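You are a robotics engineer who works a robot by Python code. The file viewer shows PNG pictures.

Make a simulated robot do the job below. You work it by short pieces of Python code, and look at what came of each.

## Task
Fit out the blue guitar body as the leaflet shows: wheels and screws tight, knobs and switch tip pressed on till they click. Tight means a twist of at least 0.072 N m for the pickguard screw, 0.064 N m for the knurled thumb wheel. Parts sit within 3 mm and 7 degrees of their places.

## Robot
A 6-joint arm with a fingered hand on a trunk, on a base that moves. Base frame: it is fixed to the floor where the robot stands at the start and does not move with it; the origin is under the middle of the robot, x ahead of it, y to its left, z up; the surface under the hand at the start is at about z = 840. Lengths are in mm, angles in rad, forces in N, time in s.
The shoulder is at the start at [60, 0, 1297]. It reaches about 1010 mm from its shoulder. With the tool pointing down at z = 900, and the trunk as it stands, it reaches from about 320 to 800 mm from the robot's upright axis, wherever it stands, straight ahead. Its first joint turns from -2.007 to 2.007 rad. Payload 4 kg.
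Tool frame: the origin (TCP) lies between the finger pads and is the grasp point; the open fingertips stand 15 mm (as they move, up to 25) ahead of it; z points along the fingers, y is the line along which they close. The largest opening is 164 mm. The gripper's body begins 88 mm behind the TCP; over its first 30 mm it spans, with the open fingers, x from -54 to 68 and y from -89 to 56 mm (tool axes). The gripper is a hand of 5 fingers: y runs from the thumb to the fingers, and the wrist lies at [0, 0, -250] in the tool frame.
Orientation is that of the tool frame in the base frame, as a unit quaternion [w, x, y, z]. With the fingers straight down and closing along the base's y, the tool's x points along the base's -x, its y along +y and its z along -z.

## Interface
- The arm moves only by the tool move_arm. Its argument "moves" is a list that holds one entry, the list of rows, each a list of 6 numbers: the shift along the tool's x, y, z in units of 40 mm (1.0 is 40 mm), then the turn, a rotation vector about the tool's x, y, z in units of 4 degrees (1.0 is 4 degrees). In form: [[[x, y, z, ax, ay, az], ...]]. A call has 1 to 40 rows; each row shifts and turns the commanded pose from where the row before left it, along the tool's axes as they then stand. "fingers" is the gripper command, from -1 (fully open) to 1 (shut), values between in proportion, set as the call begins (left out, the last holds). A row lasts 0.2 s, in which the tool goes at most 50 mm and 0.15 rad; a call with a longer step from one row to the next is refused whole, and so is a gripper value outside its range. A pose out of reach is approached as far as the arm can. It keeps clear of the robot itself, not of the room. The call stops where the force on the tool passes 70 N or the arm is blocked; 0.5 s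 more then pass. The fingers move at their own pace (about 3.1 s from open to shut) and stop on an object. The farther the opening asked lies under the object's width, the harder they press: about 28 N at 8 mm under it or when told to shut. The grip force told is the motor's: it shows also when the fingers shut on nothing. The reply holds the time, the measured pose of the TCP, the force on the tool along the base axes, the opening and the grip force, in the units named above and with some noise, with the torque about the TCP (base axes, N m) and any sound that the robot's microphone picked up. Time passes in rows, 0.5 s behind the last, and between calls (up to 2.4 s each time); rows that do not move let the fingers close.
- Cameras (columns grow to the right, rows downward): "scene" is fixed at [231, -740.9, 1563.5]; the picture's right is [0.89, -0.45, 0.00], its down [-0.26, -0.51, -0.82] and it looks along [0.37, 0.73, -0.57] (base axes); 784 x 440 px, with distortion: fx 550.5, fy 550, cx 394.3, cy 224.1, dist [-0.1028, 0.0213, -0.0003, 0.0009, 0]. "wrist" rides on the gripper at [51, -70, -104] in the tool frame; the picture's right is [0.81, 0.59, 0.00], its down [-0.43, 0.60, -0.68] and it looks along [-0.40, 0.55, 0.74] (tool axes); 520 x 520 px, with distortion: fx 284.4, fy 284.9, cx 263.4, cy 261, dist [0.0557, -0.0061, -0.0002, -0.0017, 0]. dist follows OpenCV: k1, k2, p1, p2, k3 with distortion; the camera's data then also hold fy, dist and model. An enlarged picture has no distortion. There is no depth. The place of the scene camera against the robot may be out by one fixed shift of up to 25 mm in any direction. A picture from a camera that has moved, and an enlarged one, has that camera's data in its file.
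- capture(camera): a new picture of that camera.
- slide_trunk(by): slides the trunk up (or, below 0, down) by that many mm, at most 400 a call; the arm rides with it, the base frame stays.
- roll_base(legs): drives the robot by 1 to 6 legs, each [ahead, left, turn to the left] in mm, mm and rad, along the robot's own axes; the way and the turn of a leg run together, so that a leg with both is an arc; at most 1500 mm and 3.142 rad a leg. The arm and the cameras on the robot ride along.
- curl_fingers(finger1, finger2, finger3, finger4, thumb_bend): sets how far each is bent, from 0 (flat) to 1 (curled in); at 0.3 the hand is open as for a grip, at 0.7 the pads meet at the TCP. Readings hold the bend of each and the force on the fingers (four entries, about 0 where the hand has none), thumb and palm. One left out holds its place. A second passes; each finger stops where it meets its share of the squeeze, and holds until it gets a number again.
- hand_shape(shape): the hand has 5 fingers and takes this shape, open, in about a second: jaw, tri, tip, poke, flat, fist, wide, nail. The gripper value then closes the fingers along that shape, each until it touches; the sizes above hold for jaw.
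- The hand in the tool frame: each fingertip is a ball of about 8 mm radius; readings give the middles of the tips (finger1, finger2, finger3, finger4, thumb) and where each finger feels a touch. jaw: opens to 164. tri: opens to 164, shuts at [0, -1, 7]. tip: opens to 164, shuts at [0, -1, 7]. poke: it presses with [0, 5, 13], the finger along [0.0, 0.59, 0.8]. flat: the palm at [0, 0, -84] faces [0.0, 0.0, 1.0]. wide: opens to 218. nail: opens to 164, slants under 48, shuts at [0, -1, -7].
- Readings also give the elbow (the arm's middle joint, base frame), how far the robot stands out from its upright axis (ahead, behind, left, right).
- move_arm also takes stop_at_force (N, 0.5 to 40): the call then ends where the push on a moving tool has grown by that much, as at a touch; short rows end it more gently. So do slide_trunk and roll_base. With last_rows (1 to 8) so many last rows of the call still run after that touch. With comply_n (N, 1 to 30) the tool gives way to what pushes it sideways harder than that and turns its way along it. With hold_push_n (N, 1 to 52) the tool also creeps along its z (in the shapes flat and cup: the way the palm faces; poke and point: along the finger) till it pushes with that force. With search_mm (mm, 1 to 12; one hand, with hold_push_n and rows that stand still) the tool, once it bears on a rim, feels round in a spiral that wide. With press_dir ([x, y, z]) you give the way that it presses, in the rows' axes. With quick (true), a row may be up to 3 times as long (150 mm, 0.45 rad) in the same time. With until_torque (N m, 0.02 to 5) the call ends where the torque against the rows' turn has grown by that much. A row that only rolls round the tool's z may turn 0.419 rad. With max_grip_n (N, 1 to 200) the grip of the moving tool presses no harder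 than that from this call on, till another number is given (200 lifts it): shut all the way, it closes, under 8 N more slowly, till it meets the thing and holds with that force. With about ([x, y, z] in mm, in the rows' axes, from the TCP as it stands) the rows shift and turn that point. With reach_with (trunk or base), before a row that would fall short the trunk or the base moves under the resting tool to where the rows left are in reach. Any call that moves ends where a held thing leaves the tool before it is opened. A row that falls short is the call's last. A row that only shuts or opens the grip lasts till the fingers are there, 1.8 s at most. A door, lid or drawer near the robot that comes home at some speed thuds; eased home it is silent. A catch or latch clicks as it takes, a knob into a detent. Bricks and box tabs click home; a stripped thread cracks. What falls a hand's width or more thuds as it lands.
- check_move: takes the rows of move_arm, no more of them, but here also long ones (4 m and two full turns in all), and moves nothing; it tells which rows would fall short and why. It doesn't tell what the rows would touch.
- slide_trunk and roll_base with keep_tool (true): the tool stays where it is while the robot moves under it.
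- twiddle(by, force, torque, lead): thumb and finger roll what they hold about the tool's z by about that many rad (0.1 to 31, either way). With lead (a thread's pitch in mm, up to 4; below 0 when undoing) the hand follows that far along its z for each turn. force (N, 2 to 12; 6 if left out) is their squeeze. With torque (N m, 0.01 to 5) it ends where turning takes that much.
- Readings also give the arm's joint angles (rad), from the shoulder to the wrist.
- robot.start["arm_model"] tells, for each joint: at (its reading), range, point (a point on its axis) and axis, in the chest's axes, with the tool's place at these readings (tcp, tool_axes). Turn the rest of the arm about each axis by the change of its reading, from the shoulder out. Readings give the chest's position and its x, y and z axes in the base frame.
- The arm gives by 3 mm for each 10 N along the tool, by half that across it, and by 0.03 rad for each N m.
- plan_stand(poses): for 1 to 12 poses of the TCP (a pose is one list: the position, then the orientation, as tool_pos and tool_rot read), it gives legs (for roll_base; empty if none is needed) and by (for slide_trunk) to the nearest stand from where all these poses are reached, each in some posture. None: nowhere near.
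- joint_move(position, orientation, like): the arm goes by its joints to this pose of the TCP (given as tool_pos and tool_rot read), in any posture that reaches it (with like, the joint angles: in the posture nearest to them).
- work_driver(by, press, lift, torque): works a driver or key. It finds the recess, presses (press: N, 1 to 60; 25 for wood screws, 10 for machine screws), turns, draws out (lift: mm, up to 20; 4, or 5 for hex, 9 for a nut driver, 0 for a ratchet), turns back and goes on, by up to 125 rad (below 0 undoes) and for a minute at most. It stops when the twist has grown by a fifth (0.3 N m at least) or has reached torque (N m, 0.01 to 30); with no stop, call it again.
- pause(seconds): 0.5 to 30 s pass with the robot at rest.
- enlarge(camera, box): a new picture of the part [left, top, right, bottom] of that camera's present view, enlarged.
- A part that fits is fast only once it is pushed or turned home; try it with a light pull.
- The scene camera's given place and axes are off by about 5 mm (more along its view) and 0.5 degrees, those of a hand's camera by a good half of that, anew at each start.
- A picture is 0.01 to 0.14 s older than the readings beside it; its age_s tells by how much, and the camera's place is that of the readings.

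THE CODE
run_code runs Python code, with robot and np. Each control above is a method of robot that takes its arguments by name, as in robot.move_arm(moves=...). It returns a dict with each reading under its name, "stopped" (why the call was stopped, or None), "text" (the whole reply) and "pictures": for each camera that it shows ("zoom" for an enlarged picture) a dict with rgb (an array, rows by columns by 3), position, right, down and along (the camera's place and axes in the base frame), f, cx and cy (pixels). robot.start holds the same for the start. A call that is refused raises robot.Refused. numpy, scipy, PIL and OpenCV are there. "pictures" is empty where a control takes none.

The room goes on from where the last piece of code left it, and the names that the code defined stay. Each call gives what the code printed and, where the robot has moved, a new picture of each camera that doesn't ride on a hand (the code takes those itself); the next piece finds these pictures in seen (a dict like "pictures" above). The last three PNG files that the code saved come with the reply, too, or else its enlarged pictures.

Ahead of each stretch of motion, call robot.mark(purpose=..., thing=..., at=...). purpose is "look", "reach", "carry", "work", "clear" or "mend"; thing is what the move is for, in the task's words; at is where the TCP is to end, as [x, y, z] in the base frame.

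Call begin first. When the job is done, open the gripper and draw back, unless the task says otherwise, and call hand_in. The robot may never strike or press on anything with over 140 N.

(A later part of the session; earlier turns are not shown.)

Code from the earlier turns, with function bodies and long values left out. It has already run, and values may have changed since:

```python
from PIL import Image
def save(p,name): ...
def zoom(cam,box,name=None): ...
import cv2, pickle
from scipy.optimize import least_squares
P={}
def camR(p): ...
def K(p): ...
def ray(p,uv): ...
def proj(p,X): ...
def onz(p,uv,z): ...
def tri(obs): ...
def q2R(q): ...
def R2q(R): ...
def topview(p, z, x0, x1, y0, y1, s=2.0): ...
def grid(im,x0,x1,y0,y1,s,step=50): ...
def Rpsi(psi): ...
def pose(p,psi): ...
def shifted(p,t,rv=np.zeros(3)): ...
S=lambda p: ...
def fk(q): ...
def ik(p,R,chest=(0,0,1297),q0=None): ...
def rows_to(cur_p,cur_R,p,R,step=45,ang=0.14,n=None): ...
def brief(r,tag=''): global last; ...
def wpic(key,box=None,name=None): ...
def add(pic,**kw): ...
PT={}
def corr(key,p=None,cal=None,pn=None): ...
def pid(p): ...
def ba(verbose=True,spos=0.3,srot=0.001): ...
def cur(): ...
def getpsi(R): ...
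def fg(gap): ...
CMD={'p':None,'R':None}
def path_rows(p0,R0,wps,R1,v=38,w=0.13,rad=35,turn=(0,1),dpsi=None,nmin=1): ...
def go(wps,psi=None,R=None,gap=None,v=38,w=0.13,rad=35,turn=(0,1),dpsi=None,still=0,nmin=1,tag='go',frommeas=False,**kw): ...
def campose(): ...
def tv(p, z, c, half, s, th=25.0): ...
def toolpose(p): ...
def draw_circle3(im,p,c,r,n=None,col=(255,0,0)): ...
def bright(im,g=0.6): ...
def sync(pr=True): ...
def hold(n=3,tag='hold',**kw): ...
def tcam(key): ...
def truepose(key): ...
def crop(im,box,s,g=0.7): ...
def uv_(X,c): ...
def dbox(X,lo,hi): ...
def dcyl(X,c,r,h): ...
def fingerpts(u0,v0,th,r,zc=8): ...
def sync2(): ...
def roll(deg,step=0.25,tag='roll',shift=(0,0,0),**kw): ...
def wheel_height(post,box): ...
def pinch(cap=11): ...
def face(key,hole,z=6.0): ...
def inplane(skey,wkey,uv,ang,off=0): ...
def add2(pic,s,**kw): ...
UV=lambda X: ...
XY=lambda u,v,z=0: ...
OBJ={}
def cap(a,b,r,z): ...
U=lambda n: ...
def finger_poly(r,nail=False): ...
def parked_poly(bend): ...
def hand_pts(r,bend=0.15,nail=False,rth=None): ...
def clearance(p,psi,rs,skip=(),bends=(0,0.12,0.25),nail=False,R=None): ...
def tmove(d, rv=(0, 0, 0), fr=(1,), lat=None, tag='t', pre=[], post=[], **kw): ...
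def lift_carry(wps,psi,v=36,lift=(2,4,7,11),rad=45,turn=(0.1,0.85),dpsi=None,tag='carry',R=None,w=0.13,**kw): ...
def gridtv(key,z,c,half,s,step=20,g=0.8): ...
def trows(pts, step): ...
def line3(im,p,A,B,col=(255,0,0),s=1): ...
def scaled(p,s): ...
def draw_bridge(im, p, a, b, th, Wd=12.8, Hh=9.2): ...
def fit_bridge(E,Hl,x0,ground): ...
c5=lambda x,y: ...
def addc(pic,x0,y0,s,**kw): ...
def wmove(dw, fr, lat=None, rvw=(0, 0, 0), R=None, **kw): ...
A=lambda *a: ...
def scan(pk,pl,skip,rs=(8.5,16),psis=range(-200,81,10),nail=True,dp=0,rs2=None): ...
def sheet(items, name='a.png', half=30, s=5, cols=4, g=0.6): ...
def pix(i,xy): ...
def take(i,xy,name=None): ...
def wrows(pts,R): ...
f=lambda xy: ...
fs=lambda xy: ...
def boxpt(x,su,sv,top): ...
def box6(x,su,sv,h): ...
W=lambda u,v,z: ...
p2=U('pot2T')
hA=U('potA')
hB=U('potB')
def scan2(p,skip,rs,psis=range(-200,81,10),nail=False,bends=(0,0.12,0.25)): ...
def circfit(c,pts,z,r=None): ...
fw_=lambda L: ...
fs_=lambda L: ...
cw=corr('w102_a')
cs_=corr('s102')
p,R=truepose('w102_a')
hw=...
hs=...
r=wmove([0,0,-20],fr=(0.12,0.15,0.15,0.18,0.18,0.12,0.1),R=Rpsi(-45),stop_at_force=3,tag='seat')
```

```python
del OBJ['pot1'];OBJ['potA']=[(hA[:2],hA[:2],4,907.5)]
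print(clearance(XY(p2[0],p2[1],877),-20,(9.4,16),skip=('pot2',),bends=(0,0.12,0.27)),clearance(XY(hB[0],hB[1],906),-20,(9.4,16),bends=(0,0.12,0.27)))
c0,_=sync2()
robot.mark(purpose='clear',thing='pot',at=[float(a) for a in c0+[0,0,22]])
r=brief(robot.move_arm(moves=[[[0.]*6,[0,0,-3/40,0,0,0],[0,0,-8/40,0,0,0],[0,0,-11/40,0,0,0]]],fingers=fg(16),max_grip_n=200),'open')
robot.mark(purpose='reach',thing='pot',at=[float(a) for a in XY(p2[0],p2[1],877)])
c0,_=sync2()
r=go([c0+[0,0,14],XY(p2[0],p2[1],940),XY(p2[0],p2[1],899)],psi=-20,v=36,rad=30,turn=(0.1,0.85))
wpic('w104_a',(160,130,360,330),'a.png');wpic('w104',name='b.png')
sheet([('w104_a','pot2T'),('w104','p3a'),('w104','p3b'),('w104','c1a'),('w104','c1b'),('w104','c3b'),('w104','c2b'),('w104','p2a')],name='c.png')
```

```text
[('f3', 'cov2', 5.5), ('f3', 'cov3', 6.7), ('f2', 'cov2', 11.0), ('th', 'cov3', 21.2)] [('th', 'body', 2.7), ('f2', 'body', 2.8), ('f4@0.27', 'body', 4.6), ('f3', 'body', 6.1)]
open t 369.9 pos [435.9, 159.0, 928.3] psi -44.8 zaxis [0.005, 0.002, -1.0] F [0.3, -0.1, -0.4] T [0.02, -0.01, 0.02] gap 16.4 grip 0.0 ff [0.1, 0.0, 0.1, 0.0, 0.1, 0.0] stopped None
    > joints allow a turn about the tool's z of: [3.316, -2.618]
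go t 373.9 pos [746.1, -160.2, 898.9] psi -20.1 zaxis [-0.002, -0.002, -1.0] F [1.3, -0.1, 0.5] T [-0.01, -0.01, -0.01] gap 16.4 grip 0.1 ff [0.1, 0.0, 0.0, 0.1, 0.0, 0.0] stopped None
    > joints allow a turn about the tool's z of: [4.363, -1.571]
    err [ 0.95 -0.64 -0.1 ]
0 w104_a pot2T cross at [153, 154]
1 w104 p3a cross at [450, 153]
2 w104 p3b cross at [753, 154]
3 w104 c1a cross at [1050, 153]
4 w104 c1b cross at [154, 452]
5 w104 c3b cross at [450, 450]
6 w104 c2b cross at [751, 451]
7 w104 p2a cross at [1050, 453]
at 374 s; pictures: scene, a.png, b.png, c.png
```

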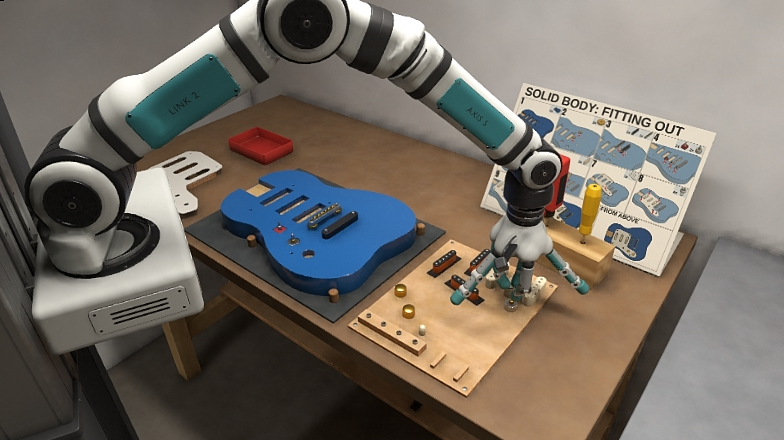

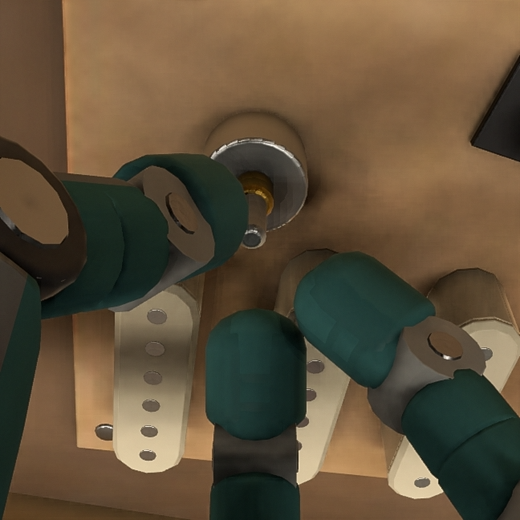

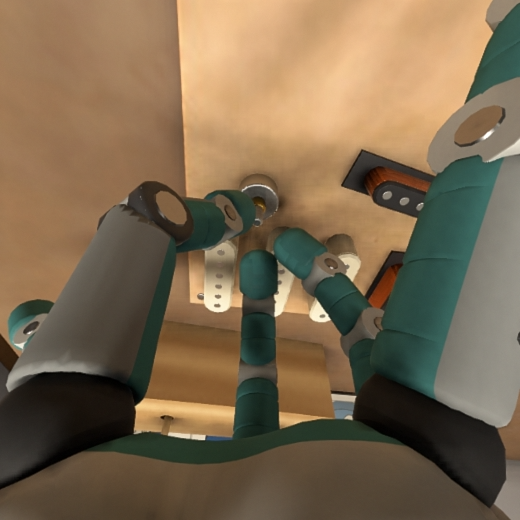

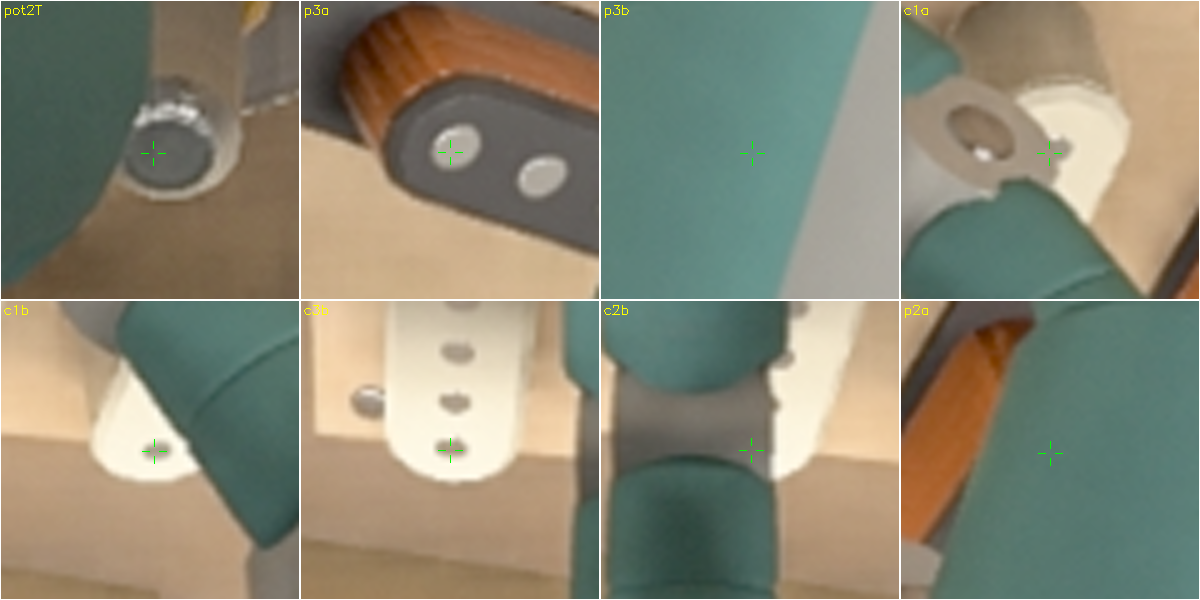

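```python
for i,xy in[(0,(169,157)),(1,(456,147)),(4,(157,451)),(5,(452,448))]: take(i,xy)
add('w104_a',c3a=(156.5,316.5))
ba(verbose=False,spos=0.8,srot=0.003)
p,R=truepose('w104_a');X=onz(corr('w104_a'),pix(0,(169,157)),877.5);print(UV(p),UV(X),U('pot2T'),R.T@(X-p),getpsi(R),R[:,2])
d=np.r_[X[:2],877.0]-p-0.5*R[:,1]
r=wmove(d,fr=(0.1,0.27,0.3,0.22,0.11),lat=(0.7,0.3),R=R,tag='down',stop_at_force=3)
wpic('w105_a',(190,190,320,320),'a.png');p,R=truepose('w105_a');print(UV(p),R.T@(X-p),r['fingertips'])
```

```text
wrist [ 3.27 -0.46  1.23] [ 0.16 -0.28 -0.19] sd [0.25 0.56 0.69] [0.07 0.08 0.07]
scene [ -0.84   9.87 -20.72] [0.32 0.24 0.5 ] cost 97.0578942618446 1118
  off w3_b p1b [-3.59  1.22]
[-460.04  607.18  897.37] [-460.29  607.31  877.5 ] [-460.4   607.22  877.47] [-0.31 -0.04 19.87] -20.252957707484278 [-0. -0. -1.]
down t 375.4 pos [747.2, -159.9, 879.5] psi -20.1 zaxis [-0.004, -0.001, -1.0] F [0.3, -0.3, -0.4] T [0.0, 0.02, 0.01] gap 16.4 grip 0.2 ff [0.1, 0.0, 0.1, 0.0, 0.1, 0.0] stopped None
    > joints allow a turn about the tool's z of: [4.363, -1.571]
[-461.98  607.47  877.06] [ 1.31  1.08 -0.44] [[111.6, -36.1, -10.1], [10.5, 13.3, 6.7], [-8.4, 12.6, 5.7], [-113.7, -36.7, -10.8], [0.3, -16.7, 6.7]]
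at 375 s; pictures: scene, a.png
```

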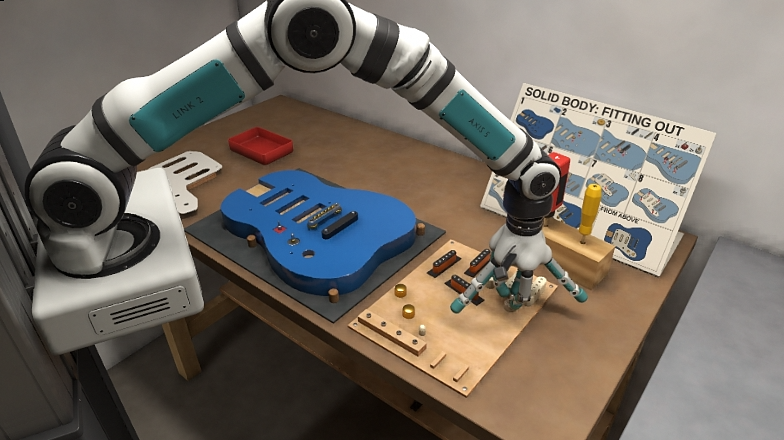

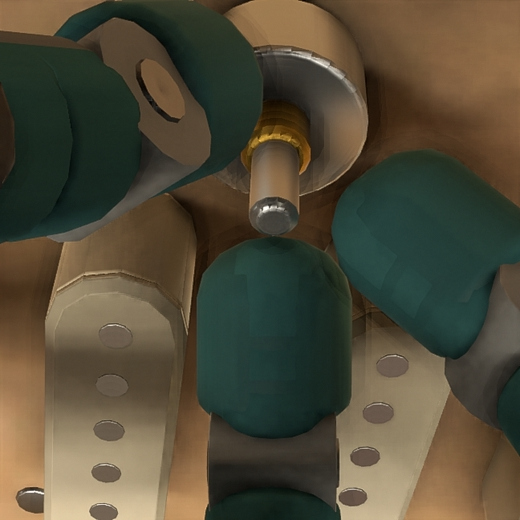

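```python
t=tcam('w105_a');o=onz(t,(273,219),-0.3);print(o)
r=brief(robot.move_arm(moves=[[[0.7*o[0]/40,0.7*(o[1]-0.8)/40,0,0,0,0]]+[[0.]*6]*3],fingers=1.0,max_grip_n=7),'pinch');print(r['fingertips'],r['bend'])
robot.mark(purpose='carry',thing='pot',at=[float(a) for a in XY(hB[0],hB[1],906)])
r=brief(robot.move_arm(moves=[[[0,0,-1.5/40,0,0,0]]*2]),'lift');print(r['fingertips'])
wpic('w106_a',(190,190,320,320),'b.png');P['s106']=zoom('scene',(480,280,545,317),'c.png')
```

```text
[ 1.61 -0.73 -0.3 ]
pinch t 376.6 pos [744.8, -160.7, 881.8] psi -20.1 zaxis [-0.002, -0.002, -1.0] F [0.8, 0.0, 0.9] T [0.01, 0.0, -0.01] gap 1.1 grip 7.2 ff [0.2, 4.3, 4.5, 0.1, 6.8, 0.0] stopped None
    > mean force: [0.0, -0.12, 0.53]
    > touch: [-, [1.2, 3.4, 7.6], [-3.4, 3.0, 5.7], -, [0.3, -1.8, 6.1]]
    > joints allow a turn about the tool's z of: [4.363, -1.571]
[[107.0, -35.5, -5.2], [5.6, 7.2, 6.5], [-6.2, 8.3, 5.7], [-110.4, -35.6, -8.5], [0.3, -8.5, 7.3]] [0.1, 0.69, 0.69, 0.02, 0.7]
lift t 377.4 pos [745.4, -161.8, 882.9] psi -20.1 zaxis [-0.002, -0.002, -1.0] F [-0.3, 0.3, 0.5] T [-0.01, 0.01, 0.0] gap 1.7 grip 6.6 ff [0.1, 4.1, 4.3, 0.0, 6.9, 0.0] stopped None
    > touch: [-, [0.9, 2.6, 6.5], [-2.9, 2.9, 5.7], -, [0.2, -1.9, 6.3]]
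    > joints allow a turn about the tool's z of: [4.363, -1.571]
[[100.1, -32.8, 0.4], [5.6, 7.2, 6.5], [-6.2, 8.3, 5.7], [-97.2, -31.3, 1.5], [0.5, -6.6, 6.1]]
at 377 s; pictures: scene, b.png, c.png
```

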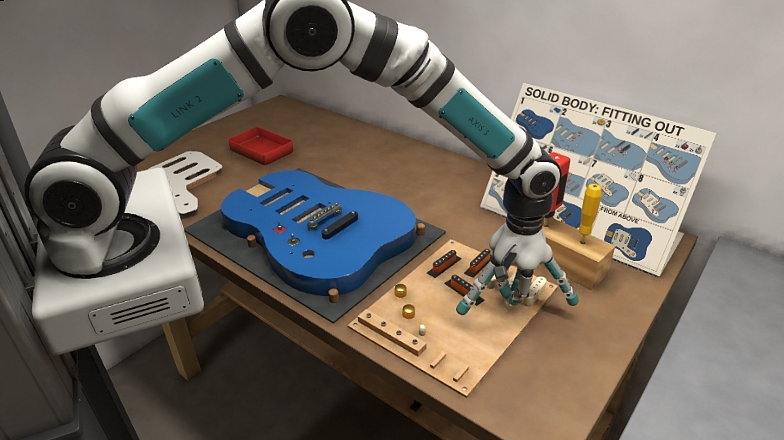

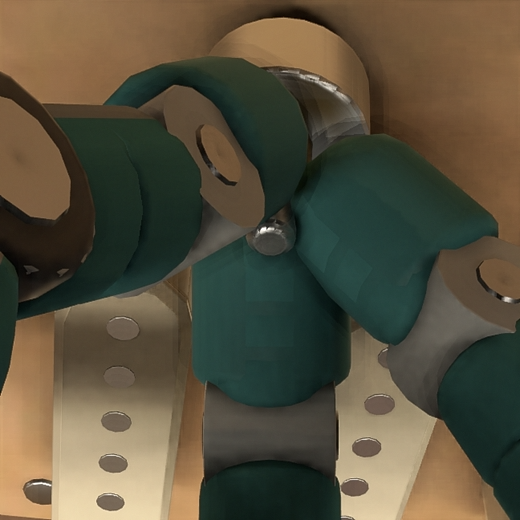

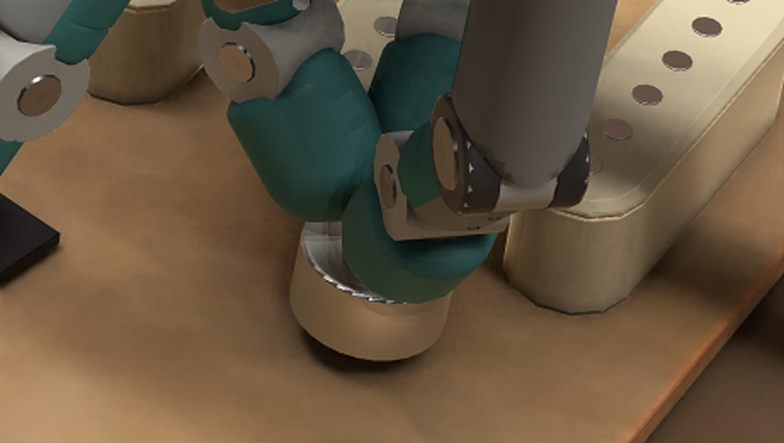

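```python
t=tcam('w106_a');print(onz(t,(270,239),-0.3))
pb=onz(t,np.array([(215,52),(245,26),(288,17),(330,27),(360,55)],float),31.8)[:,:2]
s=least_squares(lambda x:np.linalg.norm(pb-x,axis=1)-11.9,[0,0]);print(s.x,s.fun)
off=np.r_[s.x,0]
tg=XY(hB[0]+0.4,hB[1],924.5)-Rpsi(-20)@off
r=lift_carry([938,np.r_[tg[:2],938],tg],-20,v=30,lift=(3,6,10),rad=35)
print(r.get('touch'),r['fingertips'],r['joint angles'])
wpic('w107_a',(195,150,325,280));P['s107']=zoom('scene',(275,228,340,265),'b.png')
Image.fromarray(np.hstack([crop(P['w107_a']['rgb'],(150,130,370,290),3,0.5),crop(P['s107']['rgb'],(300,230,520,390),3,0.5)])).save('a.png')
```

```text
[-0.5   1.52 -0.3 ]
[0.57 2.9 ] [-0.13  0.05  0.04  0.07 -0.15]
carry t 382.4 pos [450.8, 105.4, 926.2] psi -20.1 zaxis [-0.002, -0.002, -1.0] F [0.3, -0.2, -0.2] T [0.01, -0.01, -0.05] gap 1.5 grip 7.0 ff [0.0, 4.5, 3.9, 0.0, 6.6, 0.0] stopped None
    > touch: [-, [1.0, 2.6, 7.1], [-2.5, 3.4, 6.2], -, [-0.6, -2.8, 6.4]]
    > joints allow a turn about the tool's z of: [3.84, -2.094]
    err [-1.42  0.34  1.7 ] [0.17, 0.69, 0.69, 0.27, 0.7]
[None, [1.0, 2.6, 7.1], [-2.5, 3.4, 6.2], None, [-0.6, -2.8, 6.4]] [[100.1, -32.8, 0.4], [5.6, 7.2, 6.5], [-6.2, 8.3, 5.7], [-89.6, -29.3, 5.2], [0.5, -6.6, 6.1]] [-0.354, 0.295, 0.0, 2.424, -0.002, 0.426, -0.862]
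at 382 s; pictures: scene, b.png, a.png
```

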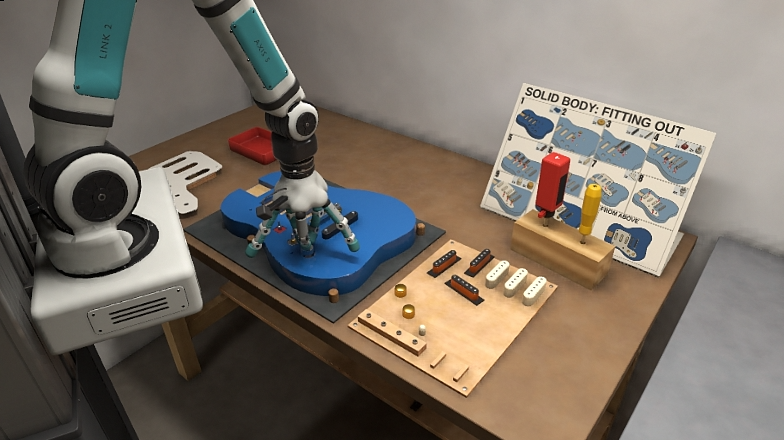

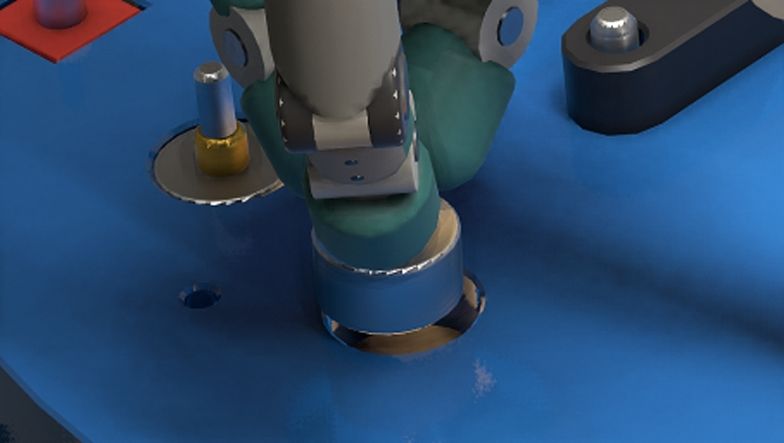

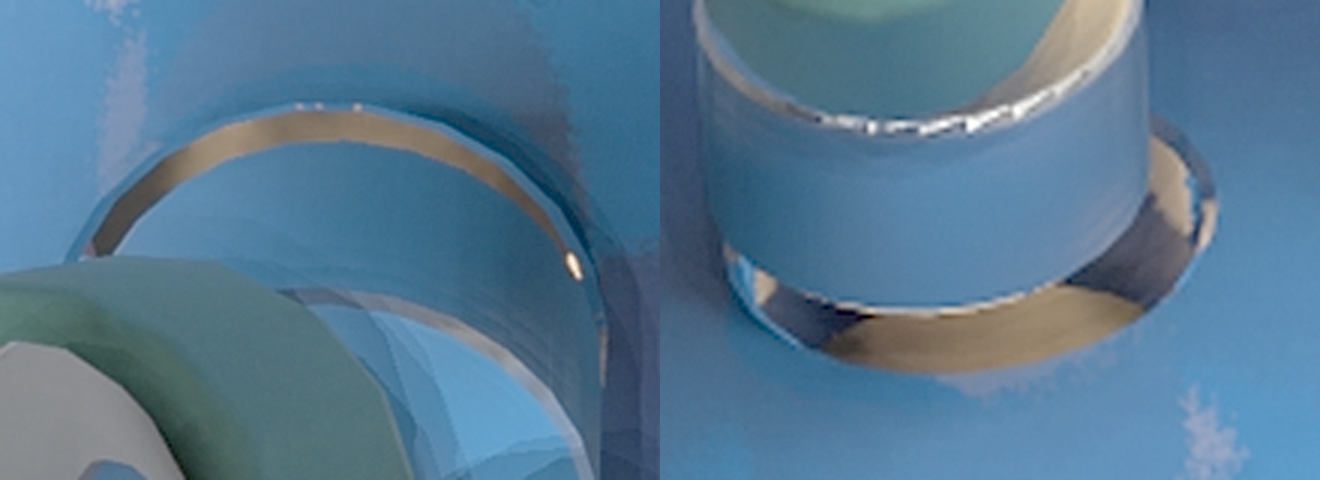

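```python
fw_=lambda L:[(np.array(a,float)+.5)/3-.5+[150,130] for a in L]
cw=corr('w107_a');cs_=corr('s107');p,R=truepose('w107_a');print(UV(p))
hw=circfit(cw,fw_([(66,256),(105,195),(160,148),(230,116),(300,102),(365,103),(440,120),(505,155),(560,208),(595,270),(608,340)]),888.8);print('hole w',hw)
hs=circfit(cs_,fs_([(722,270),(735,305),(770,337),(1160,117),(1195,150),(1216,200),(1208,250),(1175,292),(850,368),(930,375),(1030,362),(1120,327)]),888.8);print('hole s',hs)
for z in(891,892,893,894,895):
    a=circfit(cw,fw_([(112,254),(145,210),(190,178),(250,152),(330,141),(400,150),(465,175),(520,215),(562,260),(585,305)]),z,11.9)
    b=circfit(cs_,fs_([(730,245),(775,280),(830,303),(915,316),(990,309),(1055,287),(1110,248),(1142,205)]),z-0.3,11.7)
    print(z,a[:2]-hw[:2],a[3],b[:2]-hs[:2],b[3])
```

```text
[-95.98 453.4  925.4 ]
hole w [-94.44 457.35  13.4    0.03]
hole s [-93.79 455.67  13.51   0.15]
891 [ 0.24 -0.74] 0.11703783925582742 [ 1.78 -0.08] 0.1829716965328378
892 [ 0.17 -1.27] 0.09926107762281264 [ 0.77 -0.92] 0.18388974235139782
893 [ 0.1 -1.8] 0.08529148578503708 [-0.24 -1.76] 0.1850007185620819
894 [ 0.02 -2.33] 0.07684917314555437 [-1.24 -2.6 ] 0.1862991455542184
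895 [-0.05 -2.86] 0.07542723022231773 [-2.25 -3.44] 0.18777912615137987
at 382 s; pictures: none, as the robot has not moved
```

```python
R=Rpsi(-20);rows=[[float(a) for a in np.r_[R.T@W(-0.1,1.5,0)/40,0,0,0]]]
r=wmove([0,0,-19.5],fr=(0.1,0.13,0.15,0.2,0.2,0.12,0.1),R=R,pre=rows,stop_at_force=3,tag='seat')
print(r.get('touch'),r['fingertips'])
wpic('w108_a',(195,170,325,300),'a.png');P['s108']=zoom('scene',(275,228,340,265),'b.png');print(UV(truepose('w108_a')[0]))
```

```text
seat t 384.5 pos [451.4, 106.2, 910.1] psi -20.1 zaxis [-0.002, -0.002, -1.0] F [0.4, 0.7, 0.0] T [-0.03, 0.01, 0.03] gap 1.4 grip 6.7 ff [0.1, 4.3, 4.4, 0.1, 6.5, 0.0] stopped stopped in row 8: the force on the tool changed by as much as was asked; the commanded pose now lies on the row's line, as far along as the tool got
    > touch: [-, [0.9, 2.3, 6.8], [-3.1, 2.9, 6.1], -, [-0.9, -1.9, 6.1]]
    > joints allow a turn about the tool's z of: [3.84, -2.094]
    > stopped in row 8: the force on the tool changed by as much as was asked; the commanded pose now lies on the row's line, as far along as the tool got
[None, [0.9, 2.3, 6.8], [-3.1, 2.9, 6.1], None, [-0.9, -1.9, 6.1]] [[100.1, -32.8, 0.4], [4.8, 7.4, 6.2], [-6.2, 8.3, 5.7], [-89.6, -29.3, 5.2], [-0.1, -7.3, 6.5]]
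[-95.68 455.58 907.09]
at 385 s; pictures: scene, a.png, b.png
```

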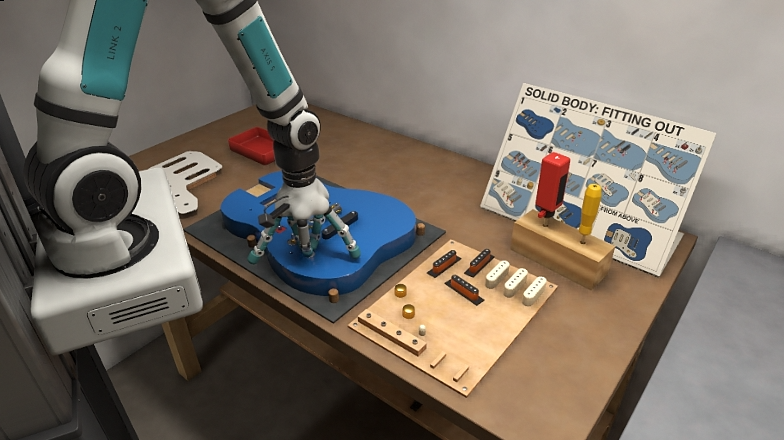

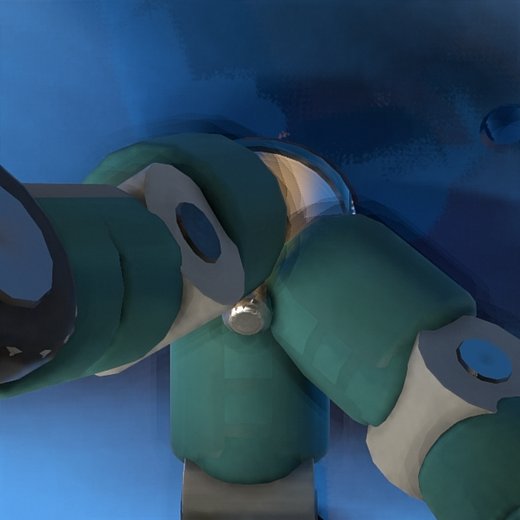

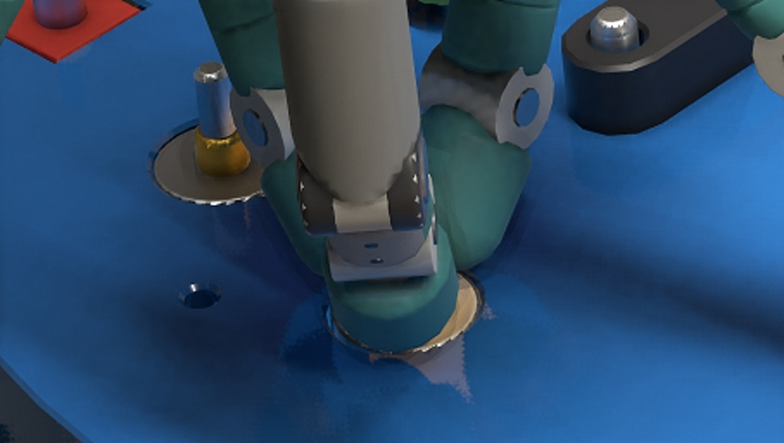

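```python
del OBJ['pot2'];OBJ['potB']=[(hB[:2],hB[:2],4,907.5)]
for n in('p1a','p1b','p2a','p2b','p3a','p3b','p3c1','p3c2','p3c3','c1a','c1b','c2a','c2b','c3a','c3b','k1FL','k1FR','k2FL','k2FR','k2NL','k2NR','k3FL','k3FR','k3NL','k3NR'): print(n,U(n))
def axis_of(a,b):
    a,b=U(a),U(b);return (a+b)/2,np.degrees(np.arctan2(b[0]-a[0],b[1]-a[1]))
PU={k:axis_of('p%da'%k,'p%db'%k) for k in(1,2,3)};CV={k:axis_of('c%da'%k,'c%db'%k) for k in(1,2,3)};print(PU,CV)
for k,(c,a) in PU.items():
    for fl in(0,-180):
        psi=25.1+a+fl;print('pu',k,round(psi),clearance(XY(c[0],c[1],870)+1.6*Rpsi(psi)[:,1],psi,(16.5,22),skip=('pu%d'%k,)))
PK={3:9.85,2:63.8,1:117.8}
for k,u in PK.items():
    for psi in(25.1,-154.9): print('pk',k,psi,[x for x in clearance(XY(u,559.2,904.6)+1.6*Rpsi(psi)[:,1],psi,(16.5,23),bends=(0,0.12),skip=('body',)) ])
P['s109']=zoom('scene',(420,235,550,308),'a.png');zoom('scene',(250,180,380,253),'b.png');
```

```text
p1a [-293.69  608.08  867.74]
p1b [-297.77  658.98  867.72]
p2a [-350.15  653.52  867.74]
p2b [-350.07  705.44  867.74]
p3a [-395.1   586.97  867.75]
p3b [-343.93  596.6   867.76]
p3c1 [-412.83  594.88  847.74]
p3c2 [-408.96  573.41  847.71]
p3c3 [-326.6   588.47  847.71]
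c1a [-398.67  639.05  867.91]
c1b [-398.74  690.88  867.91]
c2a [-438.56  639.4   867.92]
c2b [-438.74  691.02  867.9 ]
c3a [-478.71  638.97  867.92]
c3b [-478.63  691.16  867.91]
k1FL [130.11 602.24 888.86]
k1FR [105.59 602.14 888.83]
k2FL [ 75.97 602.39 888.79]
k2FR [ 51.75 602.26 888.84]
k2NL [ 75.6  516.12 888.77]
k2NR [ 51.5  516.1  888.86]
k3FL [ 22.07 602.62 888.85]
k3FR [ -2.27 602.66 888.9 ]
k3NL [ 21.67 516.08 888.95]
k3NR [ -2.85 516.4  888.81]
{1: (array([-295.73,  633.53,  867.73]), np.float64(-4.57352352273451)), 2: (array([-350.11,  679.48,  867.74]), np.float64(0.0865580138509864)), 3: (array([-369.52,  591.79,  867.75]), np.float64(79.34465120334846))} {1: (array([-398.71,  664.97,  867.91]), np.float64(-0.07551380114417994)), 2: (array([-438.65,  665.21,  867.91]), np.float64(-0.19173045981373862)), 3: (array([-478.67,  665.07,  867.92]), np.float64(0.0934256312503714))}
pu 1 21 [('f4@0.25', 'pu2', 7.7), ('f4@0.12', 'pu2', 14.5), ('th', 'pu2', 16.7), ('th', 'pu3', 21.2)]
pu 1 -159 [('f2', 'pu2', 10.2), ('f3', 'pu3', 10.8), ('f4@0.12', 'knobA', 13.6), ('f4@0.00', 'knobA', 16.1)]
pu 2 25 [('f1@0.25', 'pu3', -8.0), ('f1@0.12', 'pu3', -0.2), ('th', 'cov1', 2.1), ('f1@0.00', 'pu3', 10.5)]
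pu 2 -155 [('f3', 'cov1', 4.3), ('f2', 'cov1', 5.4), ('f4@0.25', 'pu3', 6.6), ('th', 'pu1', 14.2)]
pu 3 104 [('f4@0.25', 'pu1', -5.6), ('f4@0.12', 'pu1', 5.9), ('th', 'cov1', 10.9), ('f1@0.12', 'cov3', 16.5)]
pu 3 -76 [('f3', 'cov1', 6.6), ('f2', 'pu2', 15.3), ('f1@0.25', 'pu1', 16.5), ('f1@0.12', 'pu1', 24.9)]
pk 3 25.1 [('th', 'bridge', -1.1), ('f1@0.12', 'potA', 9.6), ('f1@0.12', 'body', 11.3), ('f4@0.12', 'body', 11.3)]
pk 3 -154.9 [('f2', 'bridge', 1.6), ('f3', 'bridge', 1.7), ('f3', 'posts', 9.0), ('f2', 'posts', 9.3)]
pk 2 25.1 [('f1@0.12', 'body', 11.3), ('f4@0.12', 'body', 11.3), ('f1@0.12', 'switch', 17.0), ('f1@0.00', 'body', 17.8)]
pk 2 -154.9 [('f1@0.12', 'body', 11.3), ('f4@0.12', 'body', 11.3), ('f1@0.00', 'body', 17.8), ('f4@0.00', 'body', 17.8)]
pk 1 25.1 [('f1@0.12', 'body', 11.3), ('f4@0.12', 'body', 11.3), ('f1@0.00', 'body', 17.8), ('f4@0.00', 'body', 17.8)]
pk 1 -154.9 [('f1@0.12', 'body', 11.3), ('f4@0.12', 'body', 11.3), ('f1@0.00', 'body', 17.8), ('f4@0.00', 'body', 17.8)]
at 385 s; pictures: a.png, b.png
```

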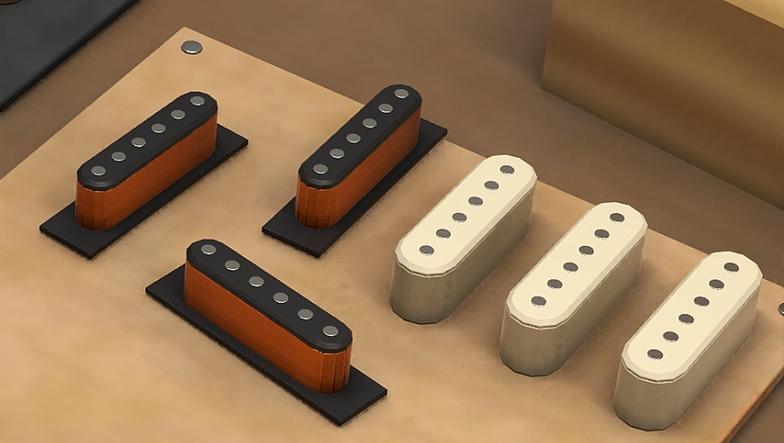

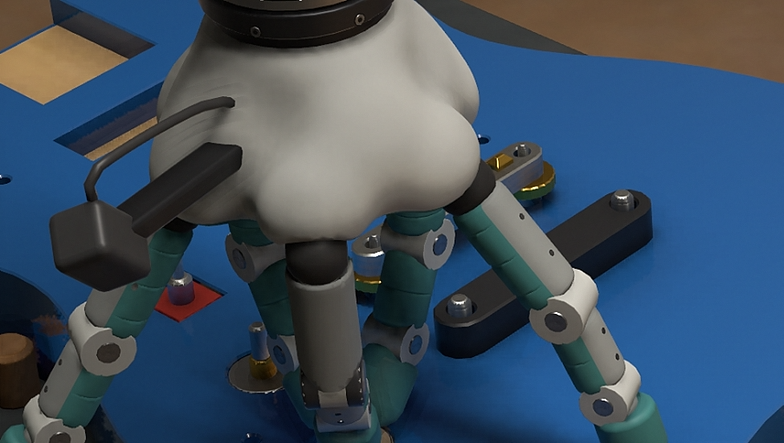

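```python
def release(thing,gap,up=(3,8,11),side=(0,0,0)):
    c0,R0=sync2()
    robot.mark(purpose='clear',thing=thing,at=[float(a) for a in c0+[0,0,sum(up)]])
    rows=[[float(a) for a in np.r_[R0.T@np.array(side,float)/40,0,0,0]]]+([[0.]*6] if np.any(side) else [])+[[0,0,-a/40,0,0,0] for a in up]
    r=brief(robot.move_arm(moves=[rows],fingers=fg(gap),max_grip_n=200),'open');CMD['p']=None;return r
release('pot',18)
c,a=PU[3];psi=25.1+a-180;tg=XY(c[0],c[1],869.5)+1.6*Rpsi(psi)[:,1]
robot.mark(purpose='reach',thing='pickup',at=[float(x) for x in tg])
c0,_=sync2()
r=go([c0+[0,0,10],np.r_[tg[:2],935],np.r_[tg[:2],893]],psi=psi,gap=28,v=34,rad=30,turn=(0.1,0.85))
wpic('w110_a',(130,130,390,390),'a.png');wpic('w110',name='b.png')
sheet([('w110_a','p3a'),('w110_a','p3b'),('w110_a','p3c1'),('w110_a','p3c2'),('w110_a','p3c3'),('w110','c3b'),('w110','c2b'),('w110','p2b')],name='c.png')
```

```text
open t 386.6 pos [452.3, 105.9, 930.9] psi -20.1 zaxis [-0.002, -0.002, -1.0] F [0.2, -0.4, 0.0] T [0.02, 0.0, 0.0] gap 19.4 grip 0.0 ff [0.0, 0.1, 0.0, 0.0, 0.0, 0.0] stopped None
    > joints allow a turn about the tool's z of: [3.84, -2.094]
go t 389.6 pos [695.6, -81.4, 895.4] psi -75.0 zaxis [0.004, -0.005, -1.0] F [-0.3, 0.0, 0.6] T [0.02, 0.02, -0.01] gap 29.3 grip 0.1 ff [0.0, 0.0, 0.0, 0.0, 0.0, 0.0] stopped None
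    > joints allow a turn about the tool's z of: [3.316, -2.618]
    err [1.4  1.79 2.4 ]
0 w110_a p3a cross at [153, 154]
1 w110_a p3b cross at [451, 153]
2 w110_a p3c1 cross at [752, 153]
3 w110_a p3c2 cross at [1053, 154]
4 w110_a p3c3 cross at [151, 381]
5 w110 c3b cross at [454, 454]
6 w110 c2b cross at [753, 454]
7 w110 p2b cross at [1051, 452]
at 390 s; pictures: scene, a.png, b.png, c.png
```

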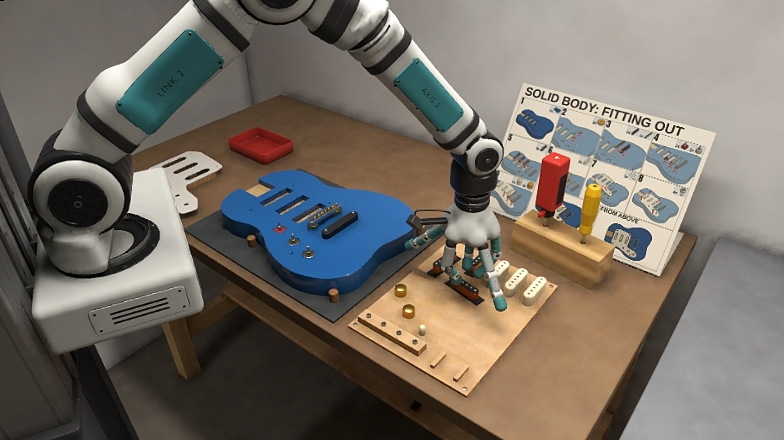

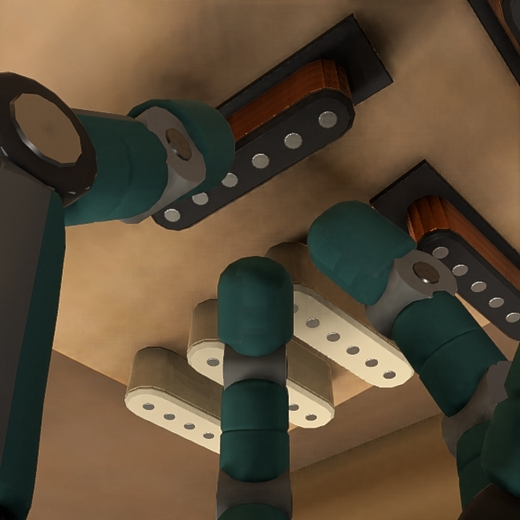

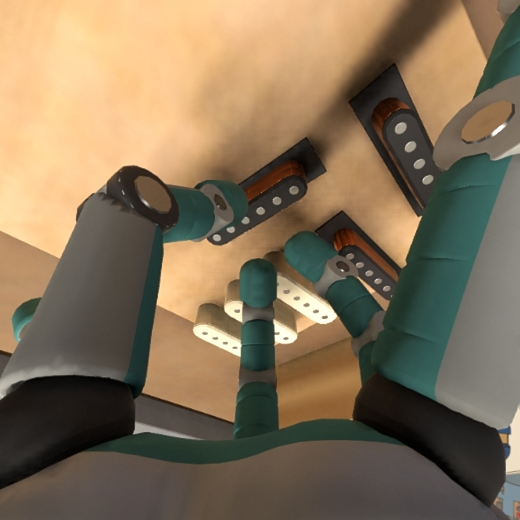

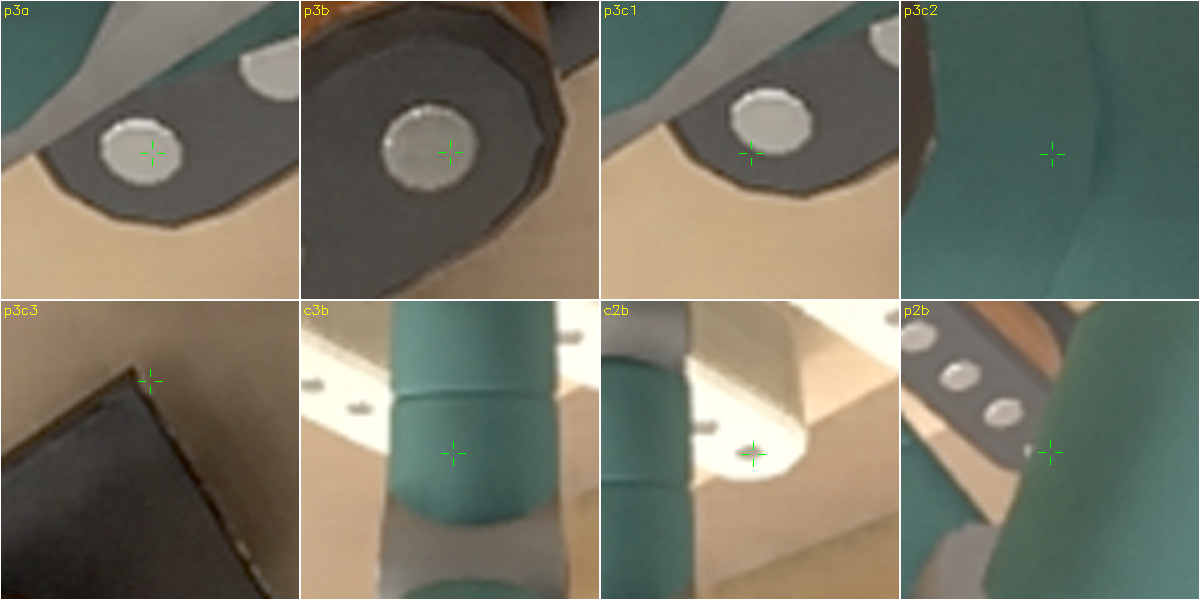

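```python
from scipy import ndimage as ndi
def blob(key,uv,rad=13):
    g=np.asarray(P[key]['rgb']).astype(float).mean(2);x,y=int(round(uv[0])),int(round(uv[1]))
    x0,y0=max(0,x-rad),max(0,y-rad);w=cv2.resize(cv2.GaussianBlur(g[y0:y+rad+1,x0:x+rad+1],(0,0),0.6),None,fx=4,fy=4,interpolation=cv2.INTER_CUBIC)
    cy,cx=int((y-y0+.5)*4),int((x-x0+.5)*4);c=np.median(w[cy-4:cy+5,cx-4:cx+5]);bg=np.median(w)
    m=(w>(c+bg)/2) if c>bg else (w<(c+bg)/2)
    lab,_=ndi.label(m);mm=ndi.binary_fill_holes(lab==lab[cy,cx]);yy,xx=np.nonzero(mm)
    out=np.array([x0+(xx.mean()+.5)/4-.5,y0+(yy.mean()+.5)/4-.5]);print('  blob',np.round(out,1),'r %.1f'%(np.sqrt(len(xx)/np.pi)/4),'contrast %.0f'%(c-bg));return out
def bar_tool(key,a,b,z=None,L=52.0):
    t=tcam(key)
    if z is None:
        z=least_squares(lambda z:np.linalg.norm(onz(t,a,z[0])-onz(t,b,z[0]))-L,[10.]).x[0]
    A_,B_=onz(t,a,z),onz(t,b,z)
    if A_[0]<B_[0]: A_,B_=B_,A_
    ang=np.degrees(np.arctan2(A_[1]-B_[1],A_[0]-B_[0]));m=(A_+B_)/2;print('  bar mid',np.round(m,2),'len %.2f'%np.linalg.norm(A_-B_),'turn about z %.2f'%ang);return m,ang
a_=blob('w110_a',pix(0,(141,151)));b_=blob('w110_a',pix(1,(430,148)))
add('w110_a',p3a=a_,p3b=b_,p3c3=pix(4,(134,372)));take(6,(749,452));add('w110_a',c3a=(148.5,406.5),c1b=(389.5,375))
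ba(verbose=False,spos=0.8,srot=0.003)
p,R=truepose('w110_a');print(UV(p),R[:,2]);bar_tool('w110_a',a_,b_);m,ang=bar_tool('w110_a',a_,b_,p[2]-867.75)
r=tmove((m[0],m[1]+1.6,p[2]-869.5),rv=(0,0,ang),fr=(0.1,0.27,0.3,0.22,0.11),lat=(0.6,0.4),stop_at_force=3,tag='down')
wpic('w111_a',(130,130,390,390),'a.png');p,R=truepose('w111_a');print(UV(p),[proj(corr('w111_a'),PT[n]) for n in('p3a','p3b')])
```

```text
blob [171.7 214.6] r 7.1 contrast 81
  blob [327.1 119. ] r 8.8 contrast 46
wrist [ 3.31 -0.46  1.28] [ 0.16 -0.28 -0.19] sd [0.24 0.56 0.69] [0.07 0.08 0.07]
scene [ -0.76   9.98 -20.76] [0.31 0.24 0.5 ] cost 98.3958857754188 1136
  off w3_b p1b [-3.6   1.25]
[-368.31  594.06  893.  ] [ 0.01 -0.   -1.  ]
  bar mid [-2.1  -1.81 26.36] len 52.00 turn about z 0.32
  bar mid [-1.63 -2.37 25.25] len 51.56 turn about z 0.32
down t 391.1 pos [695.4, -83.9, 871.7] psi -75.5 zaxis [0.004, -0.008, -1.0] F [-0.5, 0.3, -0.3] T [-0.02, -0.01, 0.0] gap 29.3 grip 0.1 ff [0.0, 0.1, 0.0, 0.1, 0.0, 0.1] stopped None
    > joints allow a turn about the tool's z of: [3.316, -2.618]
[-369.84  593.2   869.6 ] [array([166.72, 270.96]), array([342.91, 169.96])]
at 391 s; pictures: scene, a.png
```

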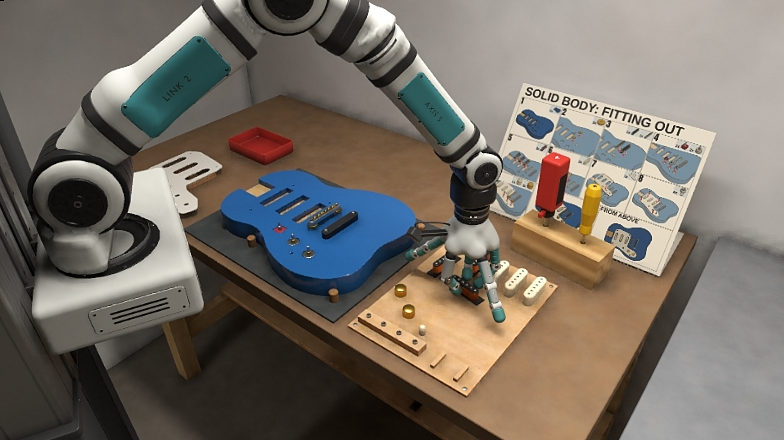

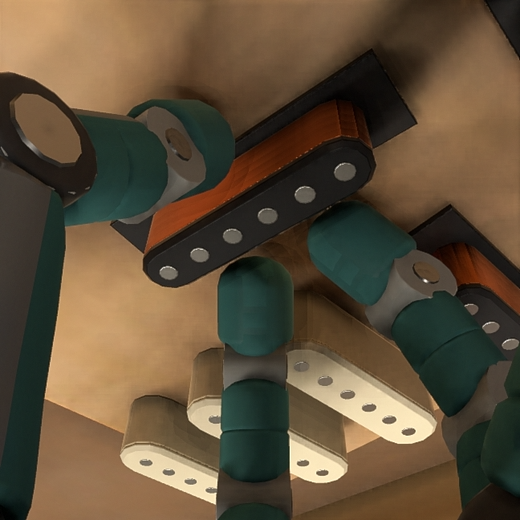

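```python
a_=blob('w111_a',(168,273));b_=blob('w111_a',(345,172));bar_tool('w111_a',a_,b_);bar_tool('w111_a',a_,b_,p[2]-867.75)
r=pinch(10)
wpic('w112_a',(130,130,390,390),'a.png');print(UV(truepose('w112_a')[0]))
```

```text
blob [168.  272.2] r 7.9 contrast 71
  blob [344.3 171.1] r 10.0 contrast 51
  bar mid [-0.18 -0.96  2.13] len 52.00 turn about z -0.09
  bar mid [-0.04 -1.13  1.85] len 51.87 turn about z -0.09
pinch t 392.6 pos [695.3, -83.9, 871.5] psi -75.6 zaxis [0.004, -0.005, -1.0] F [0.7, 0.0, -0.5] T [-0.02, 0.0, -0.02] gap 13.7 grip 10.0 ff [0.1, 5.0, 4.5, 0.0, 9.3, 0.1] stopped None
    > mean force: [0.14, 0.3, 0.02]
    > touch: [-, [7.8, 5.4, 5.1], [-7.6, 5.6, 6.0], -, [0.5, -8.2, 6.2]]
    > joints allow a turn about the tool's z of: [3.316, -2.618]
flat t 393.6 pos [695.4, -83.9, 871.6] psi -75.5 zaxis [0.004, -0.008, -1.0] F [0.2, 0.4, -1.3] T [-0.01, 0.0, -0.02] gap 85.9 grip 9.3 ff [0.1, 5.0, 4.7, 0.1, 9.5, 0.0] stopped None
    > mean force: [-0.02, -0.19, 0.16]
    > touch: [-, [8.2, 5.9, 6.2], [-7.8, 5.8, 6.0], -, [0.5, -9.2, 6.7]]
     [[98.9, -32.0, 0.5], [8.6, 11.8, 6.3], [-7.5, 12.1, 5.8], [-105.4, -33.8, -5.4], [0.6, -13.8, 6.0]] [0.17, 0.67, 0.67, 0.13, 0.67]
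[-369.86  593.21  869.52]
at 394 s; pictures: scene, a.png
```

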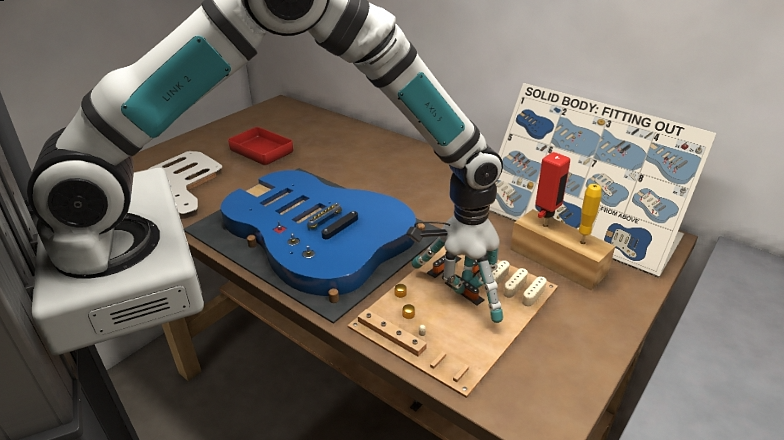

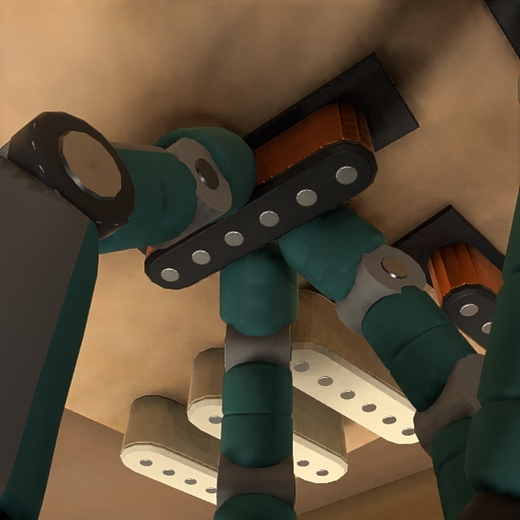

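```python
a_=blob('w112_a',(170,275));b_=blob('w112_a',(347,175));m,ang=bar_tool('w112_a',a_,b_,1.9)
def pocket(k):
    if k==1: return np.array([117.8,559.2]),0.15
    Q=np.array([U('k%d%s'%(k,n))[:2] for n in('FL','FR','NL','NR')]);d=(Q[0]+Q[1]-Q[2]-Q[3])/2;return Q.mean(0),np.degrees(np.arctan2(d[0],d[1]))
pc,pa=pocket(3);print(pc,pa)
psi=25.1+pa+ang;tg=XY(pc[0],pc[1],918)-Rpsi(psi)@np.r_[m[:2],0]
robot.mark(purpose='carry',thing='pickup',at=[float(x) for x in tg-[0,0,13]])
r=lift_carry([948,np.r_[tg[:2],948],tg],psi,v=30,lift=(2,4,7,10),rad=30,turn=(0.12,0.85))
print(r.get('touch'),r['fingertips']);del OBJ['pu3']
wpic('w113_a',(130,100,390,360),'a.png');P['s113']=zoom('scene',(240,175,370,248),'b.png')
```

```text
blob [169.5 274.2] r 7.8 contrast 72
  blob [345.9 174.5] r 10.0 contrast 47
  bar mid [-0.23 -0.25  1.9 ] len 51.90 turn about z 0.15
[  9.65 559.44] 0.31785851937854936
carry t 398.7 pos [501.6, 247.5, 921.2] psi 25.4 zaxis [-0.002, 0.008, -1.0] F [0.9, 0.0, -1.3] T [0.01, 0.02, -0.03] gap 86.5 grip 9.0 ff [0.0, 5.0, 4.7, 0.1, 9.4, 0.1] stopped None
    > touch: [-, [6.5, 6.2, 5.7], [-6.6, 5.4, 6.1], -, [-0.1, -8.6, 6.2]]
    > joints allow a turn about the tool's z of: [4.363, -1.571]
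    err [-0.61  1.32  3.2 ] [0.17, 0.67, 0.67, 0.12, 0.67]
[None, [6.5, 6.2, 5.7], [-6.6, 5.4, 6.1], None, [-0.1, -8.6, 6.2]] [[100.4, -32.5, -0.4], [8.6, 11.8, 6.3], [-7.5, 12.1, 5.8], [-106.3, -33.9, -5.6], [0.6, -13.8, 6.0]]
at 399 s; pictures: scene, a.png, b.png
```

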